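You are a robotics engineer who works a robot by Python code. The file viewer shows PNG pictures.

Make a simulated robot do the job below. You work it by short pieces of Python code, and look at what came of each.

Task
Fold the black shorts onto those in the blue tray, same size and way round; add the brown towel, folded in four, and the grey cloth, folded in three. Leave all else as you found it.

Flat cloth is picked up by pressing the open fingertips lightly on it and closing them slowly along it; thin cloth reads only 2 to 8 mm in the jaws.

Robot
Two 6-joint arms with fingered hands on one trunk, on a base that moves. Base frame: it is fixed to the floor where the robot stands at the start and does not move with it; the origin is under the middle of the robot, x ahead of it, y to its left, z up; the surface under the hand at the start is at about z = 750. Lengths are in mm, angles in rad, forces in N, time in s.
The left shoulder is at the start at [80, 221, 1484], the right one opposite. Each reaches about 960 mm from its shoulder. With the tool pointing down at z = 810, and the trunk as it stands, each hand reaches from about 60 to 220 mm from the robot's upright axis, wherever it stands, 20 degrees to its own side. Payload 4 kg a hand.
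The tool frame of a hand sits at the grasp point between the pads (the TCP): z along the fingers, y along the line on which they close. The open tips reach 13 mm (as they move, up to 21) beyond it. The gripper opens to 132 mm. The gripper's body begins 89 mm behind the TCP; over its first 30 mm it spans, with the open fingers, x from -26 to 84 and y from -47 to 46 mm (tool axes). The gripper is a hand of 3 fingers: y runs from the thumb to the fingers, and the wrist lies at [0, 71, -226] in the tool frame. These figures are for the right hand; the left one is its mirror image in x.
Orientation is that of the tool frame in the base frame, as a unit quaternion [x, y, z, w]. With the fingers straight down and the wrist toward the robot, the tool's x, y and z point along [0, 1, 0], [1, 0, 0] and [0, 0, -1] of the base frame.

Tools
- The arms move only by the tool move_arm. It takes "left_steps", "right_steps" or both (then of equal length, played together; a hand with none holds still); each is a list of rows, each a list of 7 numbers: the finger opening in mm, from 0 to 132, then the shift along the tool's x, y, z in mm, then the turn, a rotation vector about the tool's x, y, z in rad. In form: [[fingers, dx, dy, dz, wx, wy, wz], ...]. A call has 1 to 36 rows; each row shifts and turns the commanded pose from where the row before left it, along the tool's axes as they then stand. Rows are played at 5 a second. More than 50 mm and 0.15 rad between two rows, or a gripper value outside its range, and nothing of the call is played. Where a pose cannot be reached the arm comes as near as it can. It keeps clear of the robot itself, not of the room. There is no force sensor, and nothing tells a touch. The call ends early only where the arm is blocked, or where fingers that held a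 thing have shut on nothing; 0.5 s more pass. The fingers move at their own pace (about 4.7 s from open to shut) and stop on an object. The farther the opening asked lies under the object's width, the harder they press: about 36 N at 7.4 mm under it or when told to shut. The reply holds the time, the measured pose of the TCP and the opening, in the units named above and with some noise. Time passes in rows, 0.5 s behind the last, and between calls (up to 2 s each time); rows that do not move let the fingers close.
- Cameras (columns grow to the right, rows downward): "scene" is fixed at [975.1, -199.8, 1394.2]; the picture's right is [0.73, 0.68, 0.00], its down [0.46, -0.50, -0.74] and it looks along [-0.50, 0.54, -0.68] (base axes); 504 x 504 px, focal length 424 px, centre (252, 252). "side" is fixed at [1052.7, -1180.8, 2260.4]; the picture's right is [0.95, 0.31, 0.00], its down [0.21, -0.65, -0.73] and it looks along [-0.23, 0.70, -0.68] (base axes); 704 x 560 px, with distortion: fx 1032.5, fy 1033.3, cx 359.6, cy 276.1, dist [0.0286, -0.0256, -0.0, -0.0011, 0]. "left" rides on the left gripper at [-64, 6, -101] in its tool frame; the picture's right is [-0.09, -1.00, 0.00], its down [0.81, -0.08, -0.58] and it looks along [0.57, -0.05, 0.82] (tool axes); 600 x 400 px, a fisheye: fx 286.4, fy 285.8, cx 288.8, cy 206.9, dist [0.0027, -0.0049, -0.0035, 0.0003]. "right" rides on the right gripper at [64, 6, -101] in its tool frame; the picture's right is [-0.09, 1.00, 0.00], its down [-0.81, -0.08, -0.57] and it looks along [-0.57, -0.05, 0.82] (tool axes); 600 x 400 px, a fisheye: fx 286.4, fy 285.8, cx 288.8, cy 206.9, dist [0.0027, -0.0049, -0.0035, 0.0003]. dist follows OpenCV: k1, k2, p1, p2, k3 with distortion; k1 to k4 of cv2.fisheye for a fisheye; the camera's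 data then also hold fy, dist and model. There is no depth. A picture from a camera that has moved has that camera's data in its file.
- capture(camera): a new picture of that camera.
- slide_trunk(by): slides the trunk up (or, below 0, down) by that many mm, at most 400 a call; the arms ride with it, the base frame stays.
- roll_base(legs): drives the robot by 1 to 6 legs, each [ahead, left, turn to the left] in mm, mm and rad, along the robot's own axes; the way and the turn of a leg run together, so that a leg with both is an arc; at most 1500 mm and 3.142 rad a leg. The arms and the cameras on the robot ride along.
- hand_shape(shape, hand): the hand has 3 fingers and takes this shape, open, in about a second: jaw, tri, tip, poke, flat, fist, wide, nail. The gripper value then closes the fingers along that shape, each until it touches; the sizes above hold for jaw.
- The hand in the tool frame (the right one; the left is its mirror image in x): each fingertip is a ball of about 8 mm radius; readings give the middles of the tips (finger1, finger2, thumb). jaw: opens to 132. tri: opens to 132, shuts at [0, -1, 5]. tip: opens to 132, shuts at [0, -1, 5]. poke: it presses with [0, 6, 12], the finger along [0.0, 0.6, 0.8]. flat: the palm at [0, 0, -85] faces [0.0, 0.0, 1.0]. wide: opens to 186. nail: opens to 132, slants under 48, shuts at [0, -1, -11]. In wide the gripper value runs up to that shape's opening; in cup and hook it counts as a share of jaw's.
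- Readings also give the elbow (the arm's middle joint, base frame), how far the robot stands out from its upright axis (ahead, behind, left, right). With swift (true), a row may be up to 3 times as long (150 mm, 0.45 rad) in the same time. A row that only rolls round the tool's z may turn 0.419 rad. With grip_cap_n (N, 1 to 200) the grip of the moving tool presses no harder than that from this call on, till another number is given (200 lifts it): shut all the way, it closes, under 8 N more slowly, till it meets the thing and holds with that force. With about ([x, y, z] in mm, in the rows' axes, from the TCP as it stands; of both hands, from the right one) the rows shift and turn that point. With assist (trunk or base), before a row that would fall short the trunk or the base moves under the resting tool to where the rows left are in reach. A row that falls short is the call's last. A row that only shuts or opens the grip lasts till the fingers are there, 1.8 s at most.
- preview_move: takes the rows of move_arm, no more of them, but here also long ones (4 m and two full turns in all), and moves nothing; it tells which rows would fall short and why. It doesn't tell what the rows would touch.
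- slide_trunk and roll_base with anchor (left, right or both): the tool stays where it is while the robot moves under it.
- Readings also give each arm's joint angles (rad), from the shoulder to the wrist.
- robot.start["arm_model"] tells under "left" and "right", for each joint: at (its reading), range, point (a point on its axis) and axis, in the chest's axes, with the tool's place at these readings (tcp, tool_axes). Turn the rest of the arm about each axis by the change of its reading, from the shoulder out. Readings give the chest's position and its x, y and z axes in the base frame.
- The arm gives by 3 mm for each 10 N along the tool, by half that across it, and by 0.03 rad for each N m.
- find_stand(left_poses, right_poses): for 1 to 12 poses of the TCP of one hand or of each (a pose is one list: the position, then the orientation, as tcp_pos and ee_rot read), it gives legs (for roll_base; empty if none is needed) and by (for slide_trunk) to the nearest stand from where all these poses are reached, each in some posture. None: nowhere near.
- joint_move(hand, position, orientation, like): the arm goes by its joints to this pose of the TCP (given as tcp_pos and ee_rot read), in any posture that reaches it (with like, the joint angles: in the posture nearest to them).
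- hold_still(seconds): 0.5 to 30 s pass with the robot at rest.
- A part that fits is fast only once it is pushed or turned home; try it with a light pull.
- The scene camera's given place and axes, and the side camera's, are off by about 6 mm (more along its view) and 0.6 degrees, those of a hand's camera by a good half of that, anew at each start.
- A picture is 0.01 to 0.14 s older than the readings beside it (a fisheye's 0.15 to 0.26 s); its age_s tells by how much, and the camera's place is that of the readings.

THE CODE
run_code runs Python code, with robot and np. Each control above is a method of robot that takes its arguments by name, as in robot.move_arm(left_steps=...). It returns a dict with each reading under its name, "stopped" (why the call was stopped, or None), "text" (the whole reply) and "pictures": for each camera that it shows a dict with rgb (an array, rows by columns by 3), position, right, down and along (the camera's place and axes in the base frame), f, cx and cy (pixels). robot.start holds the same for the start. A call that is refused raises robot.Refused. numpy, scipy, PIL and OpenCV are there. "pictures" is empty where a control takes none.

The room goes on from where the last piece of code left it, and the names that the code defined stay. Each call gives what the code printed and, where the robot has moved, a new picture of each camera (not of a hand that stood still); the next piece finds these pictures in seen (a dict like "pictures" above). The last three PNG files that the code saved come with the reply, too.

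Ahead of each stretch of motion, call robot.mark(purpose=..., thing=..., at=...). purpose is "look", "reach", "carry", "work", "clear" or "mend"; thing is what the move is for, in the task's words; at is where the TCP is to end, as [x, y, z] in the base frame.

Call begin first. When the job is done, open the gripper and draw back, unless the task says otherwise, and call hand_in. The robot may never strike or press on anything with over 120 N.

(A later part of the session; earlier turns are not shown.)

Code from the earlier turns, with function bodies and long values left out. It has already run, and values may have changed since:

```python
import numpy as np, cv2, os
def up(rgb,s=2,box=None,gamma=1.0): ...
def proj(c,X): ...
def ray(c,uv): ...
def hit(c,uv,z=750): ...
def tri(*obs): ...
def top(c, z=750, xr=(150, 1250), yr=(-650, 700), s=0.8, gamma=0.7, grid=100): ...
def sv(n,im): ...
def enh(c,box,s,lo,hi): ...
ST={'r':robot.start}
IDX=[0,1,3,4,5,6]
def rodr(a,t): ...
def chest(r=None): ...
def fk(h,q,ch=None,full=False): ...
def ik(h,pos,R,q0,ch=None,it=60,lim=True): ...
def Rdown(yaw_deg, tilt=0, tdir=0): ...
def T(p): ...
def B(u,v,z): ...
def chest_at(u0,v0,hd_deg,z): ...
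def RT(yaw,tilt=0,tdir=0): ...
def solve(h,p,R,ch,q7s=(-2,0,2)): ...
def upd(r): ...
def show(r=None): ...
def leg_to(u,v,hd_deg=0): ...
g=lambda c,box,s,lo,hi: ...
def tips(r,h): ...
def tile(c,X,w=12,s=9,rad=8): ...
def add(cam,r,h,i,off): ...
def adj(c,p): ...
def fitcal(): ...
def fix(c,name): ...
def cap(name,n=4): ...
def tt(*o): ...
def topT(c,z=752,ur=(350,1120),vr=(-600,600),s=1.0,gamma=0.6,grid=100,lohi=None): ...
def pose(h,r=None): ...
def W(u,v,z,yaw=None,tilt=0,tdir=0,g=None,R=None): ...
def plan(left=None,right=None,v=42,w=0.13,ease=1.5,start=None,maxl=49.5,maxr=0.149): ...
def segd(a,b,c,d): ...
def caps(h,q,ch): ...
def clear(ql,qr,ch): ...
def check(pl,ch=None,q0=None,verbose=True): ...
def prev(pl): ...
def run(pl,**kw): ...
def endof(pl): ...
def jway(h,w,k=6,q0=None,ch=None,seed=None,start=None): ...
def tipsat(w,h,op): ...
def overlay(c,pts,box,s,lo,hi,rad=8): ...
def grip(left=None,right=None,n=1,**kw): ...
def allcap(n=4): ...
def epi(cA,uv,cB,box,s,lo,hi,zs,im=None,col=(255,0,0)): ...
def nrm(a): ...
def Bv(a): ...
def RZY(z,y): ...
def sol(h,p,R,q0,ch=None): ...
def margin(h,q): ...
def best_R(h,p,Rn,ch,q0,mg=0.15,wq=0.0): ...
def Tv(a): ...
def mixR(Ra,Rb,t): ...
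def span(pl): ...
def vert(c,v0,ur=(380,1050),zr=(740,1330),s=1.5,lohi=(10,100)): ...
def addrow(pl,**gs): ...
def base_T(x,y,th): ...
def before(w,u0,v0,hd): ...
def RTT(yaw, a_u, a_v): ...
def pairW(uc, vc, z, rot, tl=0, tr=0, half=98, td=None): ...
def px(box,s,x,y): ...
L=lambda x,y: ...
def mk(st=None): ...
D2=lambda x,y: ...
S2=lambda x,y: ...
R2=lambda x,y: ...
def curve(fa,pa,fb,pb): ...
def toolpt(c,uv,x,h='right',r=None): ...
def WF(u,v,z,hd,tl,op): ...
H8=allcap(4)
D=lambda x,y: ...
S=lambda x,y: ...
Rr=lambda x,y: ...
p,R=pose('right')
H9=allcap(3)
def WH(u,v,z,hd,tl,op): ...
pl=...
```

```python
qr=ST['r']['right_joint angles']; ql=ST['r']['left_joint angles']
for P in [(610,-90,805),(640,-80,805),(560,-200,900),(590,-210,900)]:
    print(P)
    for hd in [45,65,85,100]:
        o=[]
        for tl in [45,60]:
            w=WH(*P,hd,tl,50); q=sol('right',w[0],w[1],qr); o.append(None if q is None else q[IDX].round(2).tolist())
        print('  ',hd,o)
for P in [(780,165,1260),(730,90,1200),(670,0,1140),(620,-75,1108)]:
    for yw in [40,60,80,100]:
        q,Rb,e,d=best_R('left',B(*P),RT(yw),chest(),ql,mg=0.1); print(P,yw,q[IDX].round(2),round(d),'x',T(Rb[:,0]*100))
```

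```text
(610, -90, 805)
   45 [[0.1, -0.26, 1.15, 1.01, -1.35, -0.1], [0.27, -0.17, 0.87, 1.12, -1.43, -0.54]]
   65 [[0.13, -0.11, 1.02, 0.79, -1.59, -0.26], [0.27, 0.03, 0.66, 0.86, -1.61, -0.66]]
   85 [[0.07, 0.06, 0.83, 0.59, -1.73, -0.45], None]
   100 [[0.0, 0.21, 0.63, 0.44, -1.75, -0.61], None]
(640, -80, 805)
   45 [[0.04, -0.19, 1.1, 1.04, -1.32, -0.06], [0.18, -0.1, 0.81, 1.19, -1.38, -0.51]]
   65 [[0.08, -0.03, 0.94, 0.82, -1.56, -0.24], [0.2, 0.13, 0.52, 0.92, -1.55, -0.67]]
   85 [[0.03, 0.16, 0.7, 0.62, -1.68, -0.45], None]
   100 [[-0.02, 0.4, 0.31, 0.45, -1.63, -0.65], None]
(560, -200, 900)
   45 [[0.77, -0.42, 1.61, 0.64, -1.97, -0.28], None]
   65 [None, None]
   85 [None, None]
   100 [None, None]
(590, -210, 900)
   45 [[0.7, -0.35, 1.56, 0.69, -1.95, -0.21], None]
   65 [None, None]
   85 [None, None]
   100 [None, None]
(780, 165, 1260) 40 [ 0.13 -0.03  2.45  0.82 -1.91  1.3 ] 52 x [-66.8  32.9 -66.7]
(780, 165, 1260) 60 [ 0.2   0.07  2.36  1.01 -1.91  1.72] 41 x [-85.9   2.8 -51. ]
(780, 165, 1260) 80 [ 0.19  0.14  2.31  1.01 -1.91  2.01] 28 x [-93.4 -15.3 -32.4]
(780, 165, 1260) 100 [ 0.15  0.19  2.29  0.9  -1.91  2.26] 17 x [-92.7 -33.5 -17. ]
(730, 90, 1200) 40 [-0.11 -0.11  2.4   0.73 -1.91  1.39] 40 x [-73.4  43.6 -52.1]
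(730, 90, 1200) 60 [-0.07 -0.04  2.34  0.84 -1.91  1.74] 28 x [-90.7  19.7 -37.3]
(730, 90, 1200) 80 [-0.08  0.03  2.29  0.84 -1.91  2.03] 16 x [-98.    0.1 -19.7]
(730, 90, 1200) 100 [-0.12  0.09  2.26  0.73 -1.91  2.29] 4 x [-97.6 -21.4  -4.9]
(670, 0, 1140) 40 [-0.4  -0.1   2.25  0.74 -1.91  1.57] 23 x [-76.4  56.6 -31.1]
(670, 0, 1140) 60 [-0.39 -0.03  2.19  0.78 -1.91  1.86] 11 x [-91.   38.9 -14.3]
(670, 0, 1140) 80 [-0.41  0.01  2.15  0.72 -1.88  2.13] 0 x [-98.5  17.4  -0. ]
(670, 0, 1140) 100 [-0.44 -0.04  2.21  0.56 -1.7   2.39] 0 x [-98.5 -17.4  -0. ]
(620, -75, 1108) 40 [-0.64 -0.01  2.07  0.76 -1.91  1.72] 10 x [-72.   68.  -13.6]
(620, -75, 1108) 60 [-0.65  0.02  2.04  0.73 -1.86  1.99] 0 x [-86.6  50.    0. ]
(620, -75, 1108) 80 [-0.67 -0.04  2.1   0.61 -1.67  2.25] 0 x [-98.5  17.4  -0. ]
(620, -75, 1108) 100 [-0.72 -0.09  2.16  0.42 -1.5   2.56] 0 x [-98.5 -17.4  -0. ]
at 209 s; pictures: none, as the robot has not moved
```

```python
def BR(h,P,Rn,g=None,mg=0.1,q=None):
    q,Rb,e,d=best_R(h,B(*P),Rn,chest(),q if q is not None else ST['r'][h+'_joint angles'],mg=mg); return W(*P,R=Rb,g=g)
Ls=[BR('left',(796,186,1284),RT(68)),BR('left',(770,150,1245),RT(72)),BR('left',(715,70,1180),RT(72)),BR('left',(655,-20,1125),RT(70)),BR('left',(615,-80,1108),RT(68))]
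Rs=[WH(728,100,1020,58,55,50),WH(690,10,1005,52,53,50),WH(650,-90,975,46,49,50),WH(612,-180,935,40,45,50),BR('right',(585,-235,905),RT(-55,42,35),g=50)]
pl=plan(left=Ls,right=Rs,v=[28,34,34,34,28],ease=2.5)
check(pl)
pv=robot.preview_move(**{h+'_steps':pl[h]['rows'] for h in pl}); print(pv['text'][:400])
if 'every row is in reach' in pv['text']:
    robot.mark(purpose='work',thing='brown towel',at=Ls[-1][0].tolist())
    r=run(pl)
```

```text
left rows 18 bad [] 
   qmin [-0.67 -0.02  2.07  0.68 -1.92  1.89] qmax [ 0.32  0.2   2.33  1.19 -1.77  2.1 ] maxstep 0.09 elbow z 1205
right rows 18 bad [] 
   qmin [-0.49 -0.42  1.31  0.69 -1.91 -0.12] qmax [ 0.81  0.14  1.79  1.14 -1.35  0.45] maxstep 0.12 elbow z 1203
arm-arm clearance 144 at 18
every row is in reach
left fingertips at the last pose, as now bent (base frame): [[631.0, 0.0, 1103.0], [608.0, 9.0, 1102.0], [618.0, -1.0, 1106.0]]
right fingertips at the last pose, as now bent (base frame): [[651.0, -179.0, 909.0], [638.0, -191.0, 893.0], [582.0, -117.0, 900.0]]
STOPPED clock: 210.2
left_tcp_pos: [762.5, 288.2, 1279.6]
left_ee_rot: [-0.088, 0.963, -0.097, 0.234]
left_grip_width: 0.0
left_shape: jaw
left_fingertips: [[-11.9, 0.2, 3.4], [11.9, 3.5, 6.4], [0.2, -4.1, 0.6]]
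left_joint angles: [0.267, 0.162, 0.0, 2.313, 1.114, -1.913, 1.897]
left_elbow: [423.0, 294.0, 1216.0]
right_tcp_pos: [704.8, 185.5, 1019.5]
right_ee_rot: [0.747, 0.479, 0.391, -0.245]
right_grip_width: 49.4
right_shape: jaw
right_fingertips: [[11.8, 32.4, 4.4], [-11.9, 33.0, 5.0], [-0.4, -33.0,
t 210.2 stopped stopped in row 5 (right hand): the held thing left the tool; the commanded pose is now the measured one base [283.9, 28.8, 0.138] chest z 1579.8
  left uvz [ 794.2  183.4 1279.6] grip 0.0 y [ 0.01  0.97 -0.23] z [ 0.44 -0.21 -0.87] q [ 0.27  0.16  0.    2.31  1.11 -1.91  1.9 ]
  right uvz [ 723.3   89.4 1019.5] grip 49.4 y [ 0.84 -0.54  0.01] z [ 0.45  0.69 -0.57] q [-0.39 -0.1   0.    1.62  1.11 -1.41  0.45]
  err left [179.2 263.4 171.6] 0.667 tips [[-11.9, 0.2, 3.4], [11.9, 3.5, 6.4], [0.2, -4.1, 0.6]]
  err right [138.3 324.4 114.5] 0.462 tips [[11.8, 32.4, 4.4], [-11.9, 33.0, 5.0], [-0.4, -33.0, 4.3]]
at 210 s; pictures: scene, right, left, side
```

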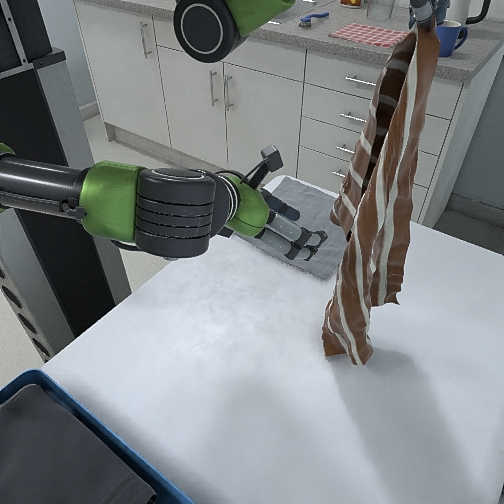

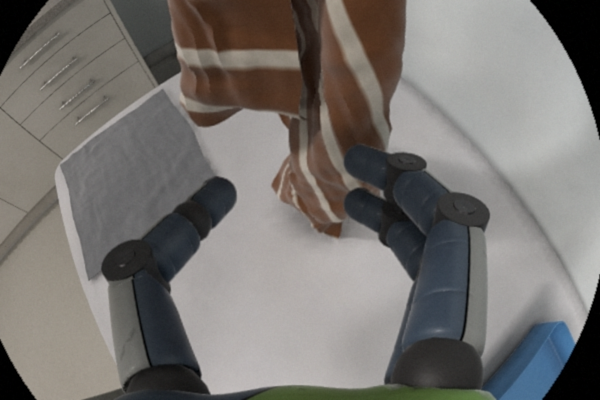

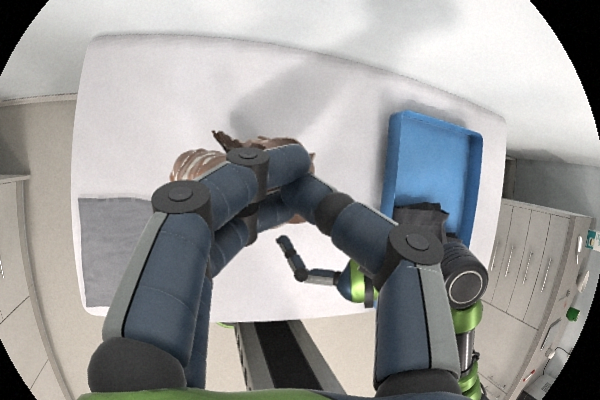

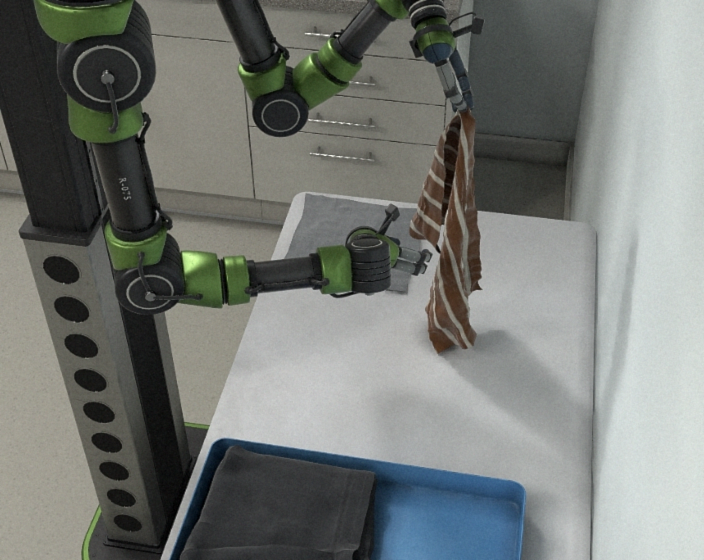

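```python
pl=plan(left=Ls[1:],right=Rs[1:],v=[34,34,34,28],ease=2.5)
check(pl)
r=run(pl)
H10=allcap(3)
sv('a.png',enh(H10['side'],(280,130,540,420),3.5,0,220))
sv('b.png',enh(H10['scene'],(130,100,470,450),3,0,240))
```

```text
left rows 15 bad [] 
   qmin [-0.67 -0.02  2.07  0.68 -1.92  1.89] qmax [ 0.27  0.17  2.33  1.11 -1.77  2.1 ] maxstep 0.09 elbow z 1205
right rows 15 bad [] 
   qmin [-0.39 -0.42  1.61  0.7  -1.91 -0.12] qmax [ 0.81 -0.09  1.79  1.11 -1.41  0.45] maxstep 0.11 elbow z 1203
arm-arm clearance 144 at 15
t 216.5 stopped None base [283.9, 28.8, 0.138] chest z 1579.8
  left uvz [ 615.1  -79.7 1107.5] grip 0.0 y [0.37 0.93 0.  ] z [ 0.01 -0.   -1.  ] q [-0.68 -0.01  0.    2.08  0.68 -1.77  2.1 ]
  right uvz [ 585.4 -235.1  904. ] grip 49.5 y [ 0.57 -0.82  0.02] z [ 0.55  0.37 -0.75] q [ 0.81 -0.41  0.    1.65  0.69 -1.91 -0.13]
  err left [ 0.1  0.3 -0.5] 0.006 tips [[-12.2, 1.7, 5.5], [12.4, 3.9, 5.5], [-0.1, -2.4, 1.1]]
  err right [ 0.4 -0.1 -1. ] 0.004 tips [[11.8, 32.4, 4.4], [-11.9, 33.0, 5.0], [-0.4, -33.0, 4.3]]
Traceback (most recent call last):
  File "code119", line 5, in <module>
    H10=allcap(3)
  File "code20", line 2, in allcap
    def allcap(n=4): return {k:cap(k,n) for k in ['side','scene','right','left']}
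                               ~~~^^^^^
  File "code11", line 24, in cap
    def cap(name,n=4): return fix(_cap(name,n),name)
                              ~~~^^^^^^^^^^^^^^^^^^^
  File "code11", line 20, in fix
    a=adj(P[name],CAL[name]); c=dict(c)
          ~^^^^^^
TypeError: tuple indices must be integers or slices, not str
at 217 s; pictures: scene, right, left, side
```

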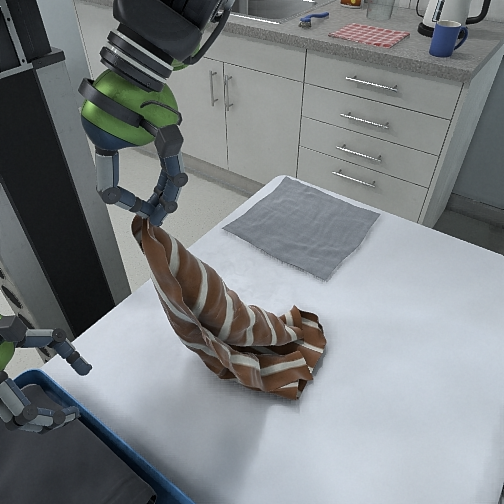

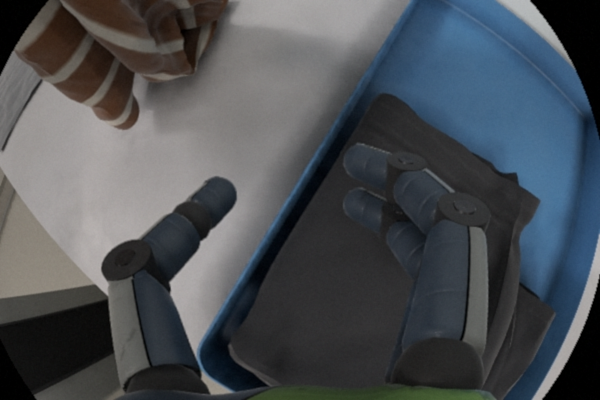

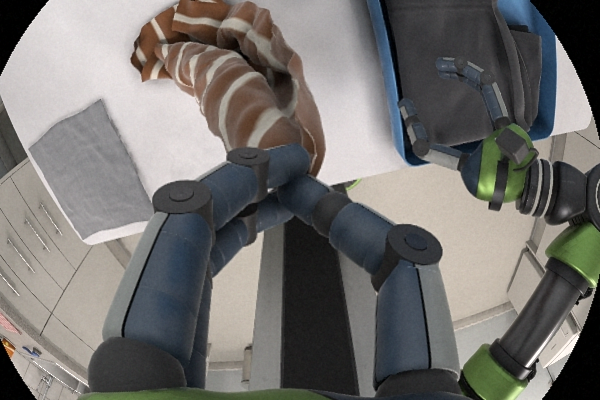

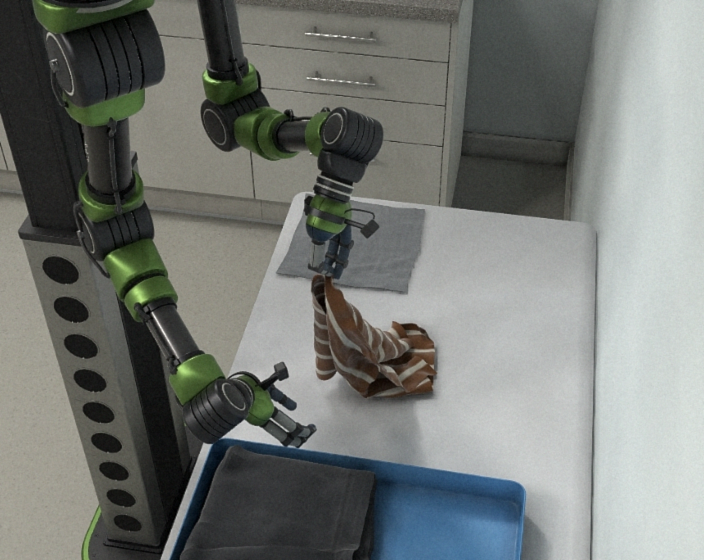

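```python
P=robot.start['pictures']; 
_P0=P
def fix(c,name,_f=fix):
    global P
    keep=P; P=_P0
    try: return _f(c,name)
    finally: P=keep
H10=allcap(4)
print(T(H10['scene']['position']),T(H9['scene']['position']),T(H10['side']['position']),T(H9['side']['position']))
sv('a.png',enh(H10['side'],(295,255,455,415),6,0,220))
sv('b.png',enh(H10['scene'],(120,200,340,410),4.5,0,240))
sv('c.png',enh(H10['right'],(0,0,260,160),4,0,170))
```

```text
[ 938.  -325.5 1399.1] [ 938.  -325.5 1399.1] [  887.6 -1308.1  2260.7] [  887.6 -1308.1  2260.7]
at 217 s; pictures: a.png, b.png, c.png
```

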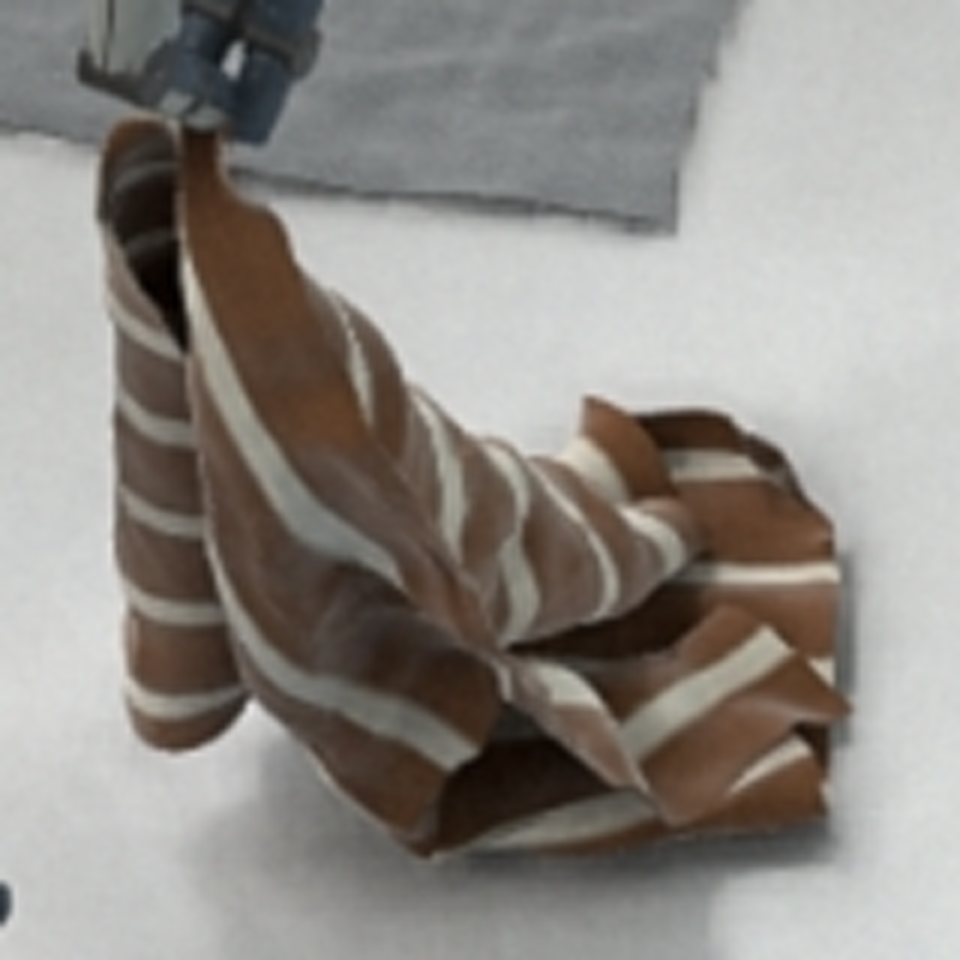

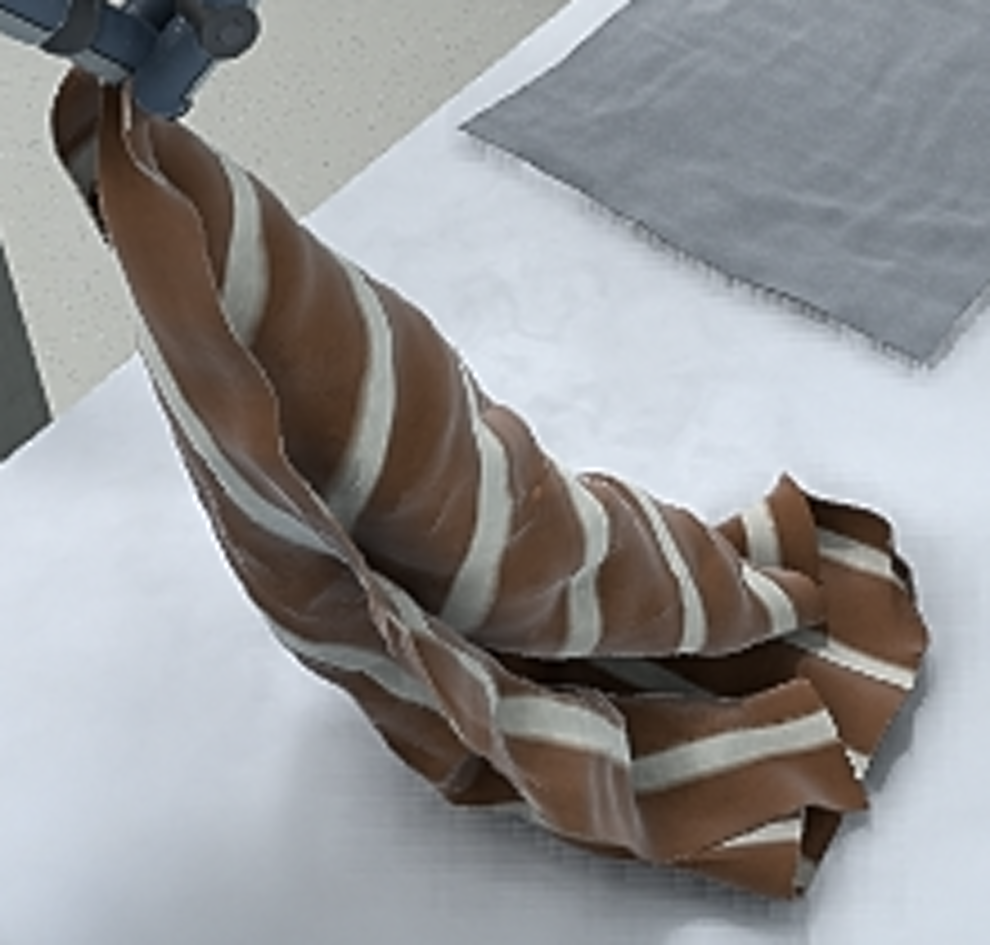

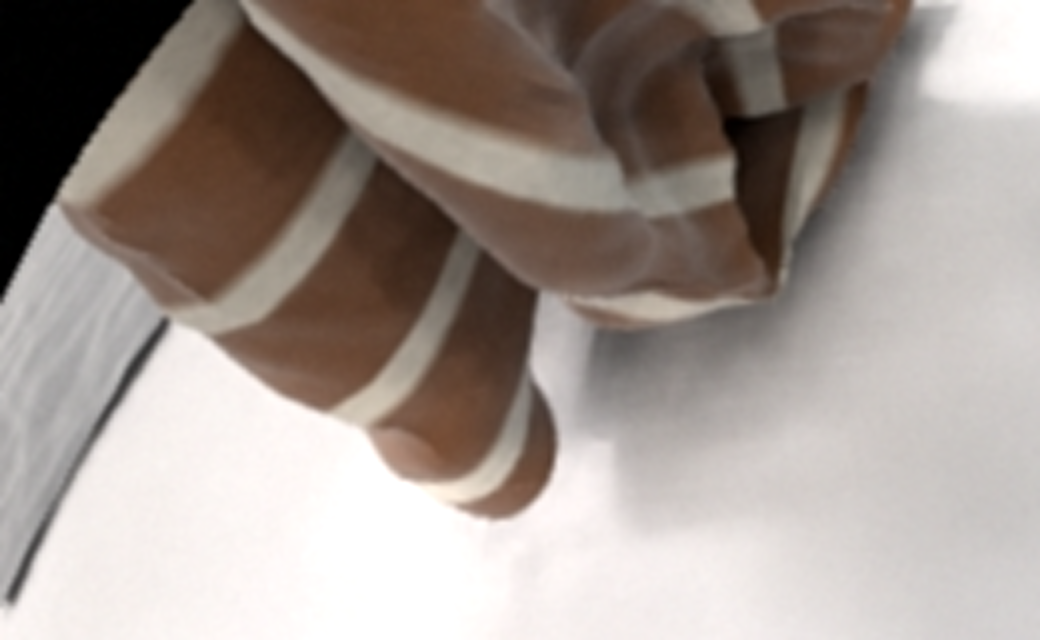

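```python
H10=allcap(8)
sv('a.png',enh(H10['side'],(370,305,450,405),10,0,200))
sv('b.png',enh(H10['scene'],(240,290,340,410),8,0,220))
sv('c.png',enh(H10['left'],(120,0,330,130),5,0,220))
```

```text
at 217 s; pictures: a.png, b.png, c.png
```

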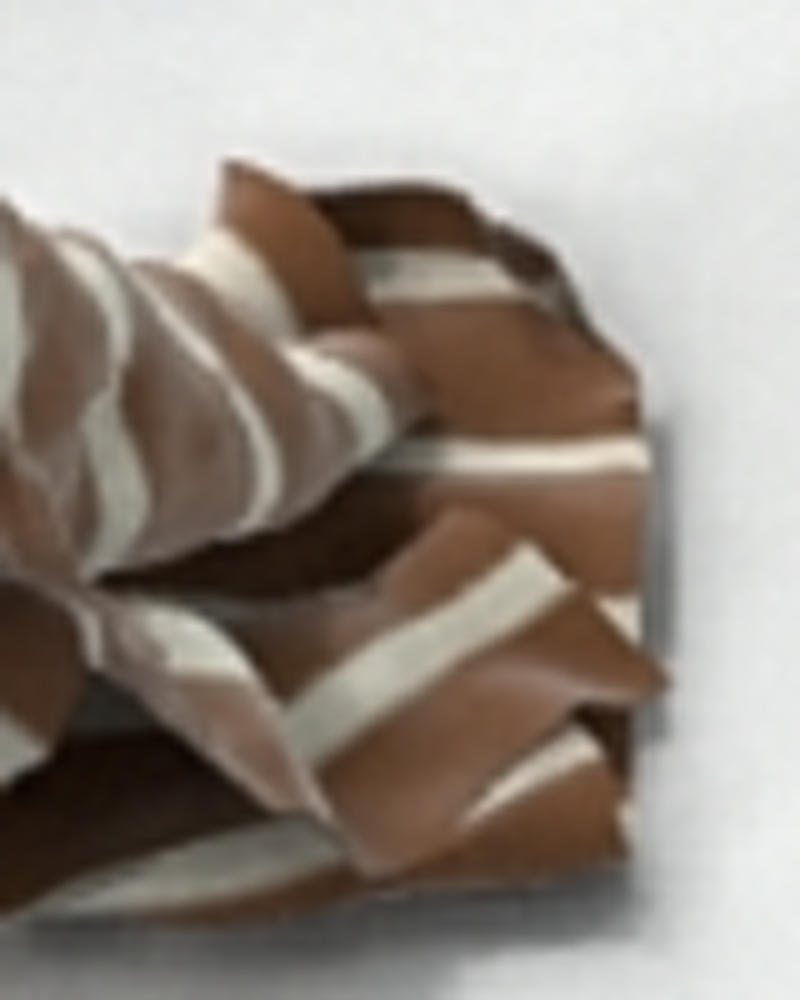

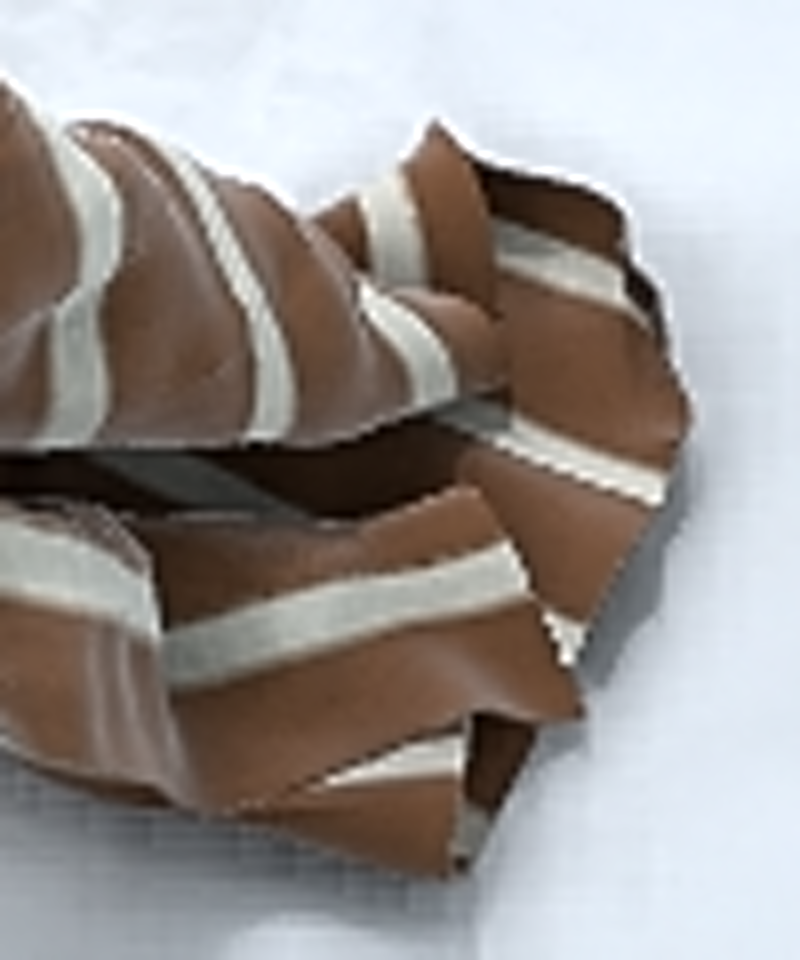

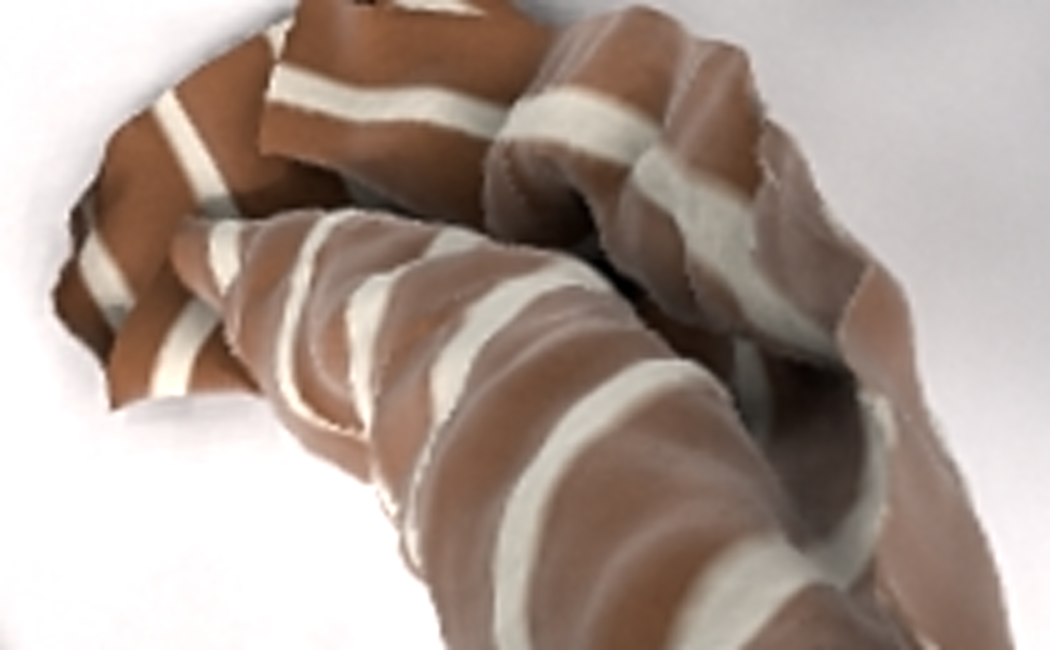

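```python
D=lambda x,y:(H10['side'],px((370,305),10,x,y)); S=lambda x,y:(H10['scene'],px((240,290),8,x,y)); Lc=lambda x,y:(H10['left'],px((120,0),5,x,y))
print('C3',tt(D(470,508),S(476,488),Lc(260,152)))
print('C3 stripe',tt(D(548,565),S(520,568),Lc(272,82)))
print('C3 short edge fold',tt(D(668,688),S(585,715)))
print('C3 long edge 40',tt(D(378,580),S(352,530),Lc(340,172)))
print('C3 stripe far end',tt(D(300,748),S(168,660),Lc(505,122)))
print('lower s6 end',tt(D(648,455),S(662,488),Lc(163,97)))
print('lower s5 end',tt(D(638,620),S(575,648),Lc(278,32)))
print('fold tip',tt(D(226,160),S(436,120),Lc(112,408)))
print('C2?',tt(D(465,192),S(622,208),Lc(53,295)))
print('x',tt(D(638,375),S(692,415),Lc(107,145)))
print('cone end',tt(D(425,400),S(505,385),Lc(178,232)))
print('bottom right',tt(D(632,860),S(462,878)))
```

```text
C3 (array([749.9,  70.4, 765.8]), array([2.3, 2.2, 4.5]))
C3 stripe (array([768.2,  57.9, 766.9]), array([1.2, 2.2, 3.3]))
C3 short edge fold (array([794.7,  46.6, 750.1]), array([0.1, 0.1]))
C3 long edge 40 (array([733.4,  47.9, 765.2]), array([3.9, 1.1, 4.7]))
C3 stripe far end (array([725.6,  -9.3, 780.3]), array([4. , 0.3, 3.8]))
lower s6 end (array([782.6,  96.2, 761. ]), array([1.5, 2.6, 4. ]))
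lower s5 end (array([785.7,  53.5, 758.2]), array([2.4, 1.6, 3.9]))
fold tip (array([691.8, 145.9, 777.5]), array([1.5, 3. , 3.5]))
C2? (array([738.2, 156.3, 766.5]), array([1.4, 2.6, 4. ]))
x (array([777.7, 121.9, 756.1]), array([1.6, 1.6, 3.2]))
cone end (array([737.4, 108.8, 753.9]), array([1.8, 1.4, 1.6]))
bottom right (array([793.8,  -3.2, 755.5]), array([0.2, 0.2]))
at 217 s; pictures: none, as the robot has not moved
```

```python
def plane_hit(c,uv,n,X):
    d=ray(c,np.array(uv,float)); o=c['position']; return T(o+d*((X-o)@n)/(d@n))
nv=B(0,1,0)
for y in [200,260,320]:
    print([plane_hit(H10['side'],px((295,255),6,x,y),nv,B(615,-70,0)) for x in ({200:(100,265),260:(107,298),320:(112,360)}[y])])
nS=B(-0.79,0.61,0)
for a,b in [((62,150),(225,150)),((100,230),(305,230)),((135,320),(440,320))]:
    print([plane_hit(H10['scene'],px((120,200),4.5,*x),nS,B(612,-70,0)) for x in (a,b)])
qr=ST['r']['right_joint angles']
for hd in [15,30,45,60]:
    o=[]
    for tl in [70,85]:
        w=WH(612,-68,1050,hd,tl,80); q=sol('right',w[0],w[1],qr); o.append(None if q is None else (q[IDX].round(2).tolist(),round(clear(np.array(ST['r']['left_joint angles']),q,chest()))))
    print(hd,o)
```

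```text
[array([ 580.2,  -70. , 1053.3]), array([ 628. ,  -70. , 1061.2])]
[array([ 581.5,  -70. , 1029.9]), array([ 637.1,  -70. , 1039.3])]
[array([ 582.2,  -70. , 1005.9]), array([ 654.9,  -70. , 1018.5])]
[array([ 594.8,  -92.3, 1072.9]), array([ 620.4,  -59.1, 1062.5])]
[array([ 597.6,  -88.7, 1042.9]), array([ 631.7,  -44.5, 1027.9])]
[array([ 599.8,  -85.9, 1006.6]), array([654.3, -15.2, 980.2])]
15 [([-0.6, -0.76, 1.97, 1.74, -0.38, -0.06], 0), ([-0.67, -0.71, 1.77, 2.52, -0.52, -0.98], 4)]
30 [([0.0, -0.7, 1.96, 1.4, -1.2, -0.01], -2), ([0.07, -0.65, 1.75, 1.63, -1.3, -0.41], 3)]
45 [([0.22, -0.57, 1.91, 1.27, -1.66, -0.04], -3), ([0.29, -0.52, 1.7, 1.43, -1.73, -0.35], 2)]
60 [([0.25, -0.42, 1.82, 1.21, -1.95, -0.07], -5), ([0.31, -0.38, 1.61, 1.33, -2.0, -0.34], 2)]
at 217 s; pictures: none, as the robot has not moved
```

```python
show()
def hand_spheres(h,p,R,op):
    s=1 if h=='right' else -1; y=op/2+8.5; yd=0.62*y+22 ; yk=0.15*y+44
    pts=[([12,y,5],9),([-12,y,5],9),([0,-y,4],9),([12,yd,-17],12),([-12,yd,-17],12),([0,-yd,-19],12),([12,yk,-48],14),([-12,yk,-48],14),([0,-yk,-47],14),
         ([0,25,-105],32),([0,-22,-105],30),([0,15,-140],42),([0,45,-185],45),([0,71,-226],55),([s*68,6,-105],22),([s*50,10,-125],22)]
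    return [(p+R@np.array(a,float),r) for a,r in pts]
def hh(pl,opl=0,opr=0):
    N=len(next(iter(pl.values()))['P']); o=[]
    for i in range(N):
        sp={h:hand_spheres(h,*( (pl[h]['P'][i],pl[h]['R'][i]) if h in pl else pose(h)),op) for h,op in [('left',opl),('right',opr)]}
        o.append(round(min(np.linalg.norm(a-b)-r1-r2 for a,r1 in sp['left'] for b,r2 in sp['right'])))
    return o
pl=plan(right=[WH(578,-185,975,38,62,76),WH(574,-118,1038,43,80,76),WH(609,-69,1048,45,83,76)],v=[35,30,20])
check(pl); print(hh(pl,0,76))
pv=robot.preview_move(right_steps=pl['right']['rows']); print(pv['text'][:300])
```

```text
t 216.5 stopped None base [283.9, 28.8, 0.138] chest z 1579.8
  left uvz [ 615.1  -79.7 1107.5] grip 0.0 y [0.37 0.93 0.  ] z [ 0.01 -0.   -1.  ] q [-0.68 -0.01  0.    2.08  0.68 -1.77  2.1 ]
  right uvz [ 585.4 -235.1  904. ] grip 49.5 y [ 0.57 -0.82  0.02] z [ 0.55  0.37 -0.75] q [ 0.81 -0.41  0.    1.65  0.69 -1.91 -0.13]
right rows 11 bad [(3, 8, np.float64(0.03)), (4, 18, np.float64(0.07)), (5, 23, np.float64(0.1)), (6, 22, np.float64(0.1)), (7, 14, np.float64(0.06))] 
   qmin [ 0.3  -0.58  1.65  0.7  -2.01 -0.42] qmax [ 0.9  -0.41  1.77  1.4  -1.73 -0.11] maxstep 0.14 elbow z 1220
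arm-arm clearance 4 at 11
[144, 139, 124, 112, 102, 90, 81, 63, 48, 38, 31, 26]
right hand would fall short: row 2, 3, 4, 5, 6, 7 (row 2: the arm would meet the robot's body; short by 10.0 mm and 0.035 rad; the last pose is in reach with the trunk moved by -750.0 mm; with assist the robot looks for a place from which the rows are in reach)
right fingertips at the last pose, as
at 217 s; pictures: scene, side
```

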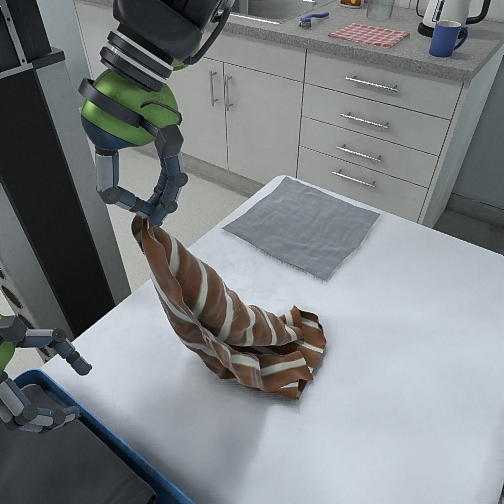

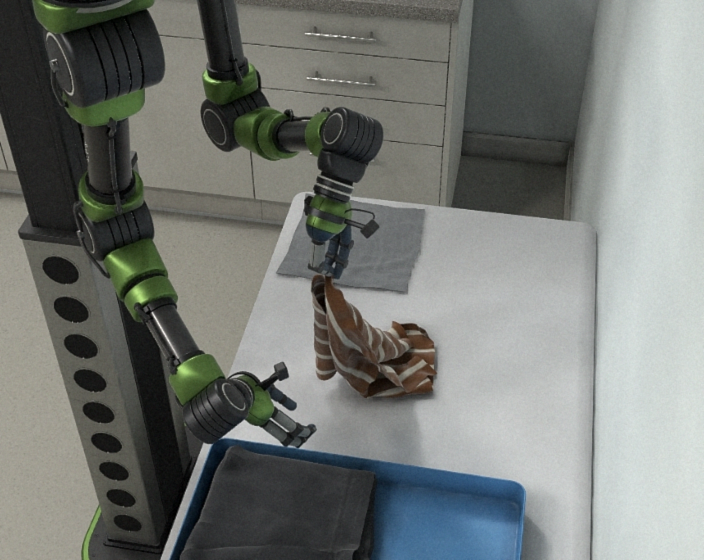

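```python
Rl=pose('left')[1]
pl=plan(left=[W(660,-98,1110,R=Rl),W(700,-108,1112,R=Rl)],right=[WH(625,-215,975,36,60,76),WH(640,-150,1040,42,80,76)],v=[30,26],w=0.11)
check(pl); print(hh(pl,0,76))
pv=robot.preview_move(**{h+'_steps':pl[h]['rows'] for h in pl}); print(pv['text'][:300])
if 'every row is in reach' in pv['text']:
    robot.mark(purpose='reach',thing='brown towel',at=B(692,-100,1050).tolist())
    r=run(pl)
    H11=allcap(3)
    sv('a.png',enh(H11['side'],(290,220,480,420),5,0,220))
    sv('b.png',enh(H11['scene'],(100,170,350,420),4,0,240))
```

```text
left rows 8 bad [] 
   qmin [-0.67 -0.01  1.81  0.68 -1.78  2.02] qmax [-0.6   0.21  2.07  0.7  -1.77  2.1 ] maxstep 0.05 elbow z 1205
right rows 8 bad [(5, 6, np.float64(0.03)), (6, 5, np.float64(0.02))] 
   qmin [ 0.63 -0.41  1.65  0.7  -2.01 -0.3 ] qmax [ 0.81 -0.39  1.69  1.27 -1.9  -0.11] maxstep 0.09 elbow z 1218
arm-arm clearance 47 at 8
[144, 140, 126, 115, 109, 103, 98, 79, 70]
right hand would fall short: row 4, 5 (row 4: joint 5 at its end (1 is at the shoulder); short by 9.0 mm and 0.035 rad; another posture of the arm reaches the last pose; with assist the robot looks for a place from which the rows are in reach)
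left fingertips at the last pose, as now bent (base fram
at 217 s; pictures: scene, side
```

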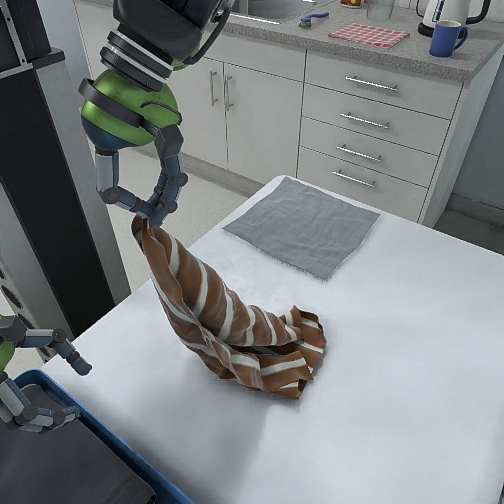

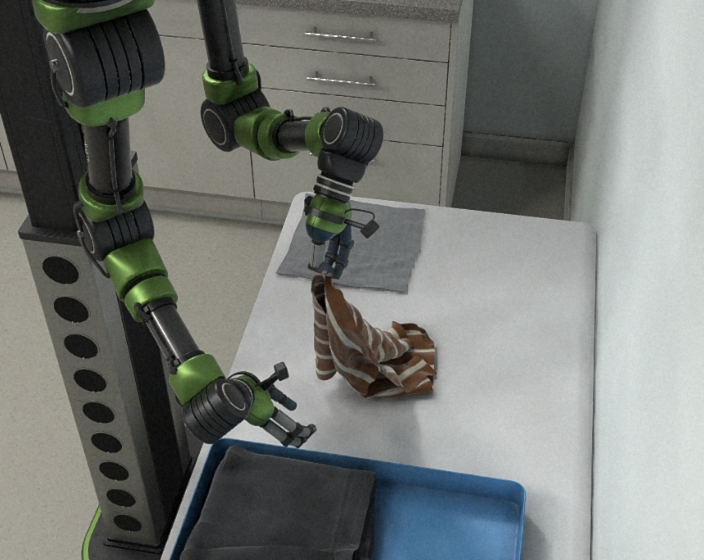

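```python
pl=plan(left=[W(660,-98,1110,R=Rl),W(700,-108,1112,R=Rl)],right=[WH(622,-205,975,30,62,76),WH(634,-140,1040,33,80,76)],v=[30,26],w=0.11)
check(pl); print(hh(pl,0,76))
pv=robot.preview_move(**{h+'_steps':pl[h]['rows'] for h in pl}); print(pv['text'][:300])
if 'every row is in reach' in pv['text']:
    robot.mark(purpose='reach',thing='brown towel',at=B(692,-100,1050).tolist())
    r=run(pl)
    H11=allcap(3)
    sv('a.png',enh(H11['side'],(290,220,480,420),5,0,220))
    sv('b.png',enh(H11['scene'],(100,170,350,420),4,0,240))
```

```text
left rows 9 bad [] 
   qmin [-0.67 -0.01  1.81  0.68 -1.78  2.02] qmax [-0.6   0.21  2.07  0.7  -1.77  2.1 ] maxstep 0.04 elbow z 1205
right rows 9 bad [] 
   qmin [ 0.6  -0.53  1.65  0.7  -1.92 -0.3 ] qmax [ 0.82 -0.41  1.73  1.33 -1.81 -0.11] maxstep 0.09 elbow z 1220
arm-arm clearance 47 at 9
[144, 140, 128, 117, 109, 103, 99, 97, 78, 70]
right hand would fall short: row 4, 5, 6, 7, 8, 9 (row 4: the arm would meet the robot's body; short by 8.0 mm and 0.035 rad; the last pose is in reach with the trunk moved by -750.0 mm; with assist the robot looks for a place from which the rows are in reach)
left fingertips at the last pose, as no
at 217 s; pictures: scene, side
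```

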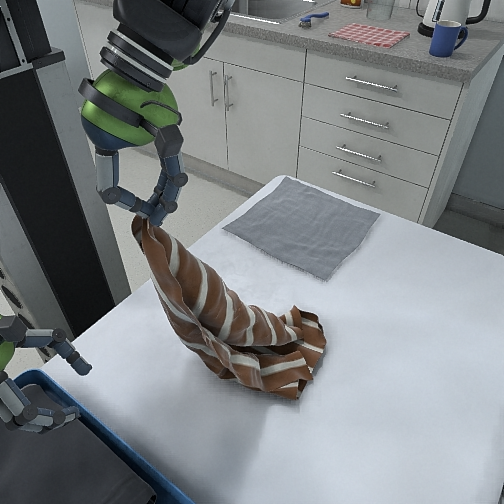

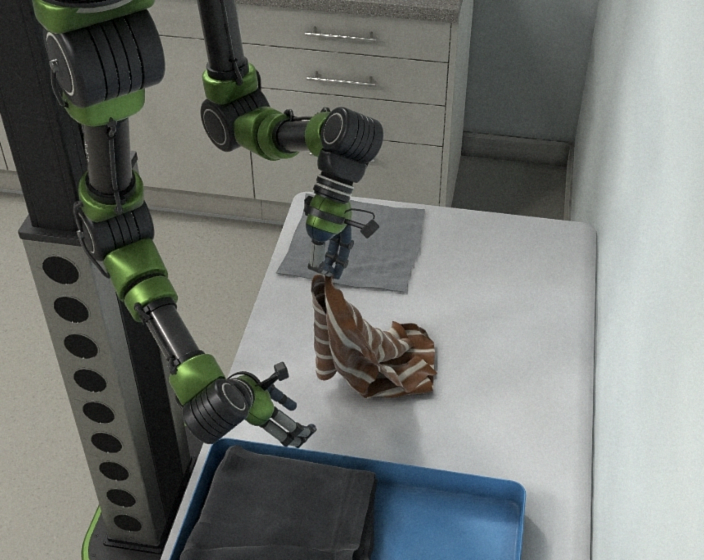

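```python
ws=jway('right',WH(660,-120,1042,37,80,76),k=4)
a=T(pose('left')[0]); b=np.array([722,-88,1112])
Lw=[W(*(a+(b-a)*t),R=Rl) for t in (0.35,0.68,0.9,1.0)]
pl=plan(left=Lw,right=ws,v=30,w=0.11)
check(pl); print(hh(pl,0,76)); print([T(p).round().tolist() for p in pl['right']['P'][::2]])
pv=robot.preview_move(**{h+'_steps':pl[h]['rows'] for h in pl}); print(pv['text'][:300])
if 'every row is in reach' in pv['text']:
    robot.mark(purpose='reach',thing='brown towel',at=B(714,-79,1050).tolist())
    r=run(pl)
    H11=allcap(3)
    sv('a.png',enh(H11['side'],(290,220,480,420),5,0,220))
    sv('b.png',enh(H11['scene'],(100,170,350,420),4,0,240))
```

```text
left rows 9 bad [] 
   qmin [-0.67 -0.01  1.78  0.68 -1.81  1.97] qmax [-0.53  0.23  2.07  0.71 -1.77  2.1 ] maxstep 0.05 elbow z 1205
right rows 9 bad [] 
   qmin [ 0.43 -0.46  1.65  0.7  -1.9  -0.24] qmax [ 0.8  -0.41  1.7   1.37 -1.73 -0.11] maxstep 0.09 elbow z 1220
arm-arm clearance 43 at 9
[144, 140, 128, 117, 109, 103, 99, 96, 73, 65]
[[585.0, -235.0, 904.0], [606.0, -214.0, 923.0], [630.0, -183.0, 955.0], [648.0, -152.0, 993.0], [659.0, -124.0, 1035.0]]
right hand would fall short: row 7, 8, 9 (row 7: the arm would meet the robot's body; short by 9.0 mm and 0.035 rad; the last pose is in reach with the trunk moved by -750.0 mm; with assist the robot looks for a place from which the rows are in reach)
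left fingertips at the last pose, as now bent (b
at 217 s; pictures: scene, side
```

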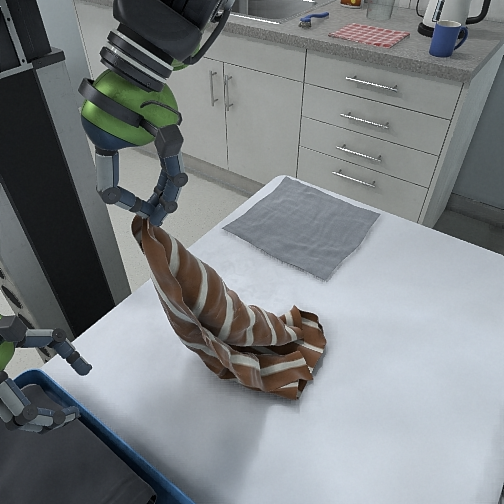

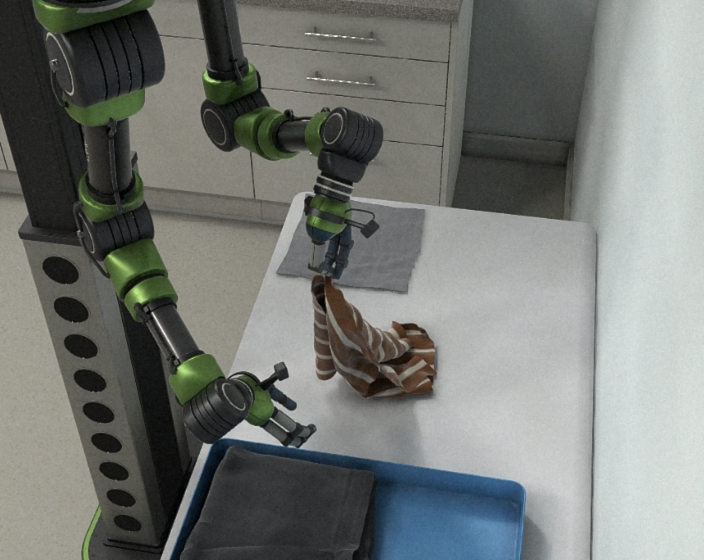

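```python
ok=False
for hd,tl in [(44,78),(47,78),(44,72)]:
    neck=np.array([716,-76]); pre=neck-62*np.array([np.cos(np.radians(hd)),np.sin(np.radians(hd))])
    ws=jway('right',WH(*pre,1048,hd,tl,76),k=4)
    b=np.array([724,-85,1112]); Lw=[W(*(a+(b-a)*t),R=Rl) for t in (0.35,0.68,0.9,1.0)]
    pl=plan(left=Lw,right=ws,v=30,w=0.11); check(pl); print(hh(pl,0,76))
    pv=robot.preview_move(**{h+'_steps':pl[h]['rows'] for h in pl}); print(pv['text'][:160])
    if 'every row is in reach' in pv['text']: ok=True; break
if ok:
    robot.mark(purpose='reach',thing='brown towel',at=B(716,-76,1050).tolist())
    r=run(pl)
    H11=allcap(3)
    sv('a.png',enh(H11['side'],(290,220,480,420),5,0,220))
    sv('b.png',enh(H11['scene'],(100,170,350,420),4,0,240))
```

```text
left rows 9 bad [] 
   qmin [-0.67 -0.01  1.78  0.68 -1.82  1.97] qmax [-0.53  0.23  2.07  0.72 -1.77  2.1 ] maxstep 0.05 elbow z 1205
right rows 9 bad [] 
   qmin [ 0.42 -0.41  1.65  0.7  -1.9  -0.18] qmax [ 0.8  -0.38  1.7   1.32 -1.84 -0.11] maxstep 0.08 elbow z 1217
arm-arm clearance 34 at 9
[144, 140, 129, 117, 108, 100, 92, 86, 65, 56]
every row is in reach
left fingertips at the last pose, as now bent (base frame): [[741.0, 10.0, 1107.0], [718.0, 19.0, 1107.0], [728.0, 9.0, 1111.0]]
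right fin
t 219.0 stopped None base [283.9, 28.8, 0.138] chest z 1579.8
  left uvz [ 723.7  -85.8 1112.1] grip 0.0 y [0.37 0.93 0.  ] z [ 0.01 -0.   -1.  ] q [-0.54  0.23  0.    1.8   0.71 -1.82  1.98]
  right uvz [ 671.5 -119.2 1048.9] grip 74.8 y [ 0.69 -0.72 -0.  ] z [ 0.71  0.68 -0.21] q [ 0.43 -0.39  0.    1.71  1.33 -1.84 -0.18]
  err left [-0.3 -0.8  0.1] 0.0 tips [[-12.2, 1.7, 5.5], [12.4, 3.9, 5.5], [-0.1, -2.4, 1.1]]
  err right [ 0.1 -0.2  0.9] 0.007 tips [[11.9, 45.1, 4.3], [-12.1, 45.3, 4.6], [0.1, -46.6, 4.2]]
at 219 s; pictures: scene, right, left, side, a.png, b.png
```

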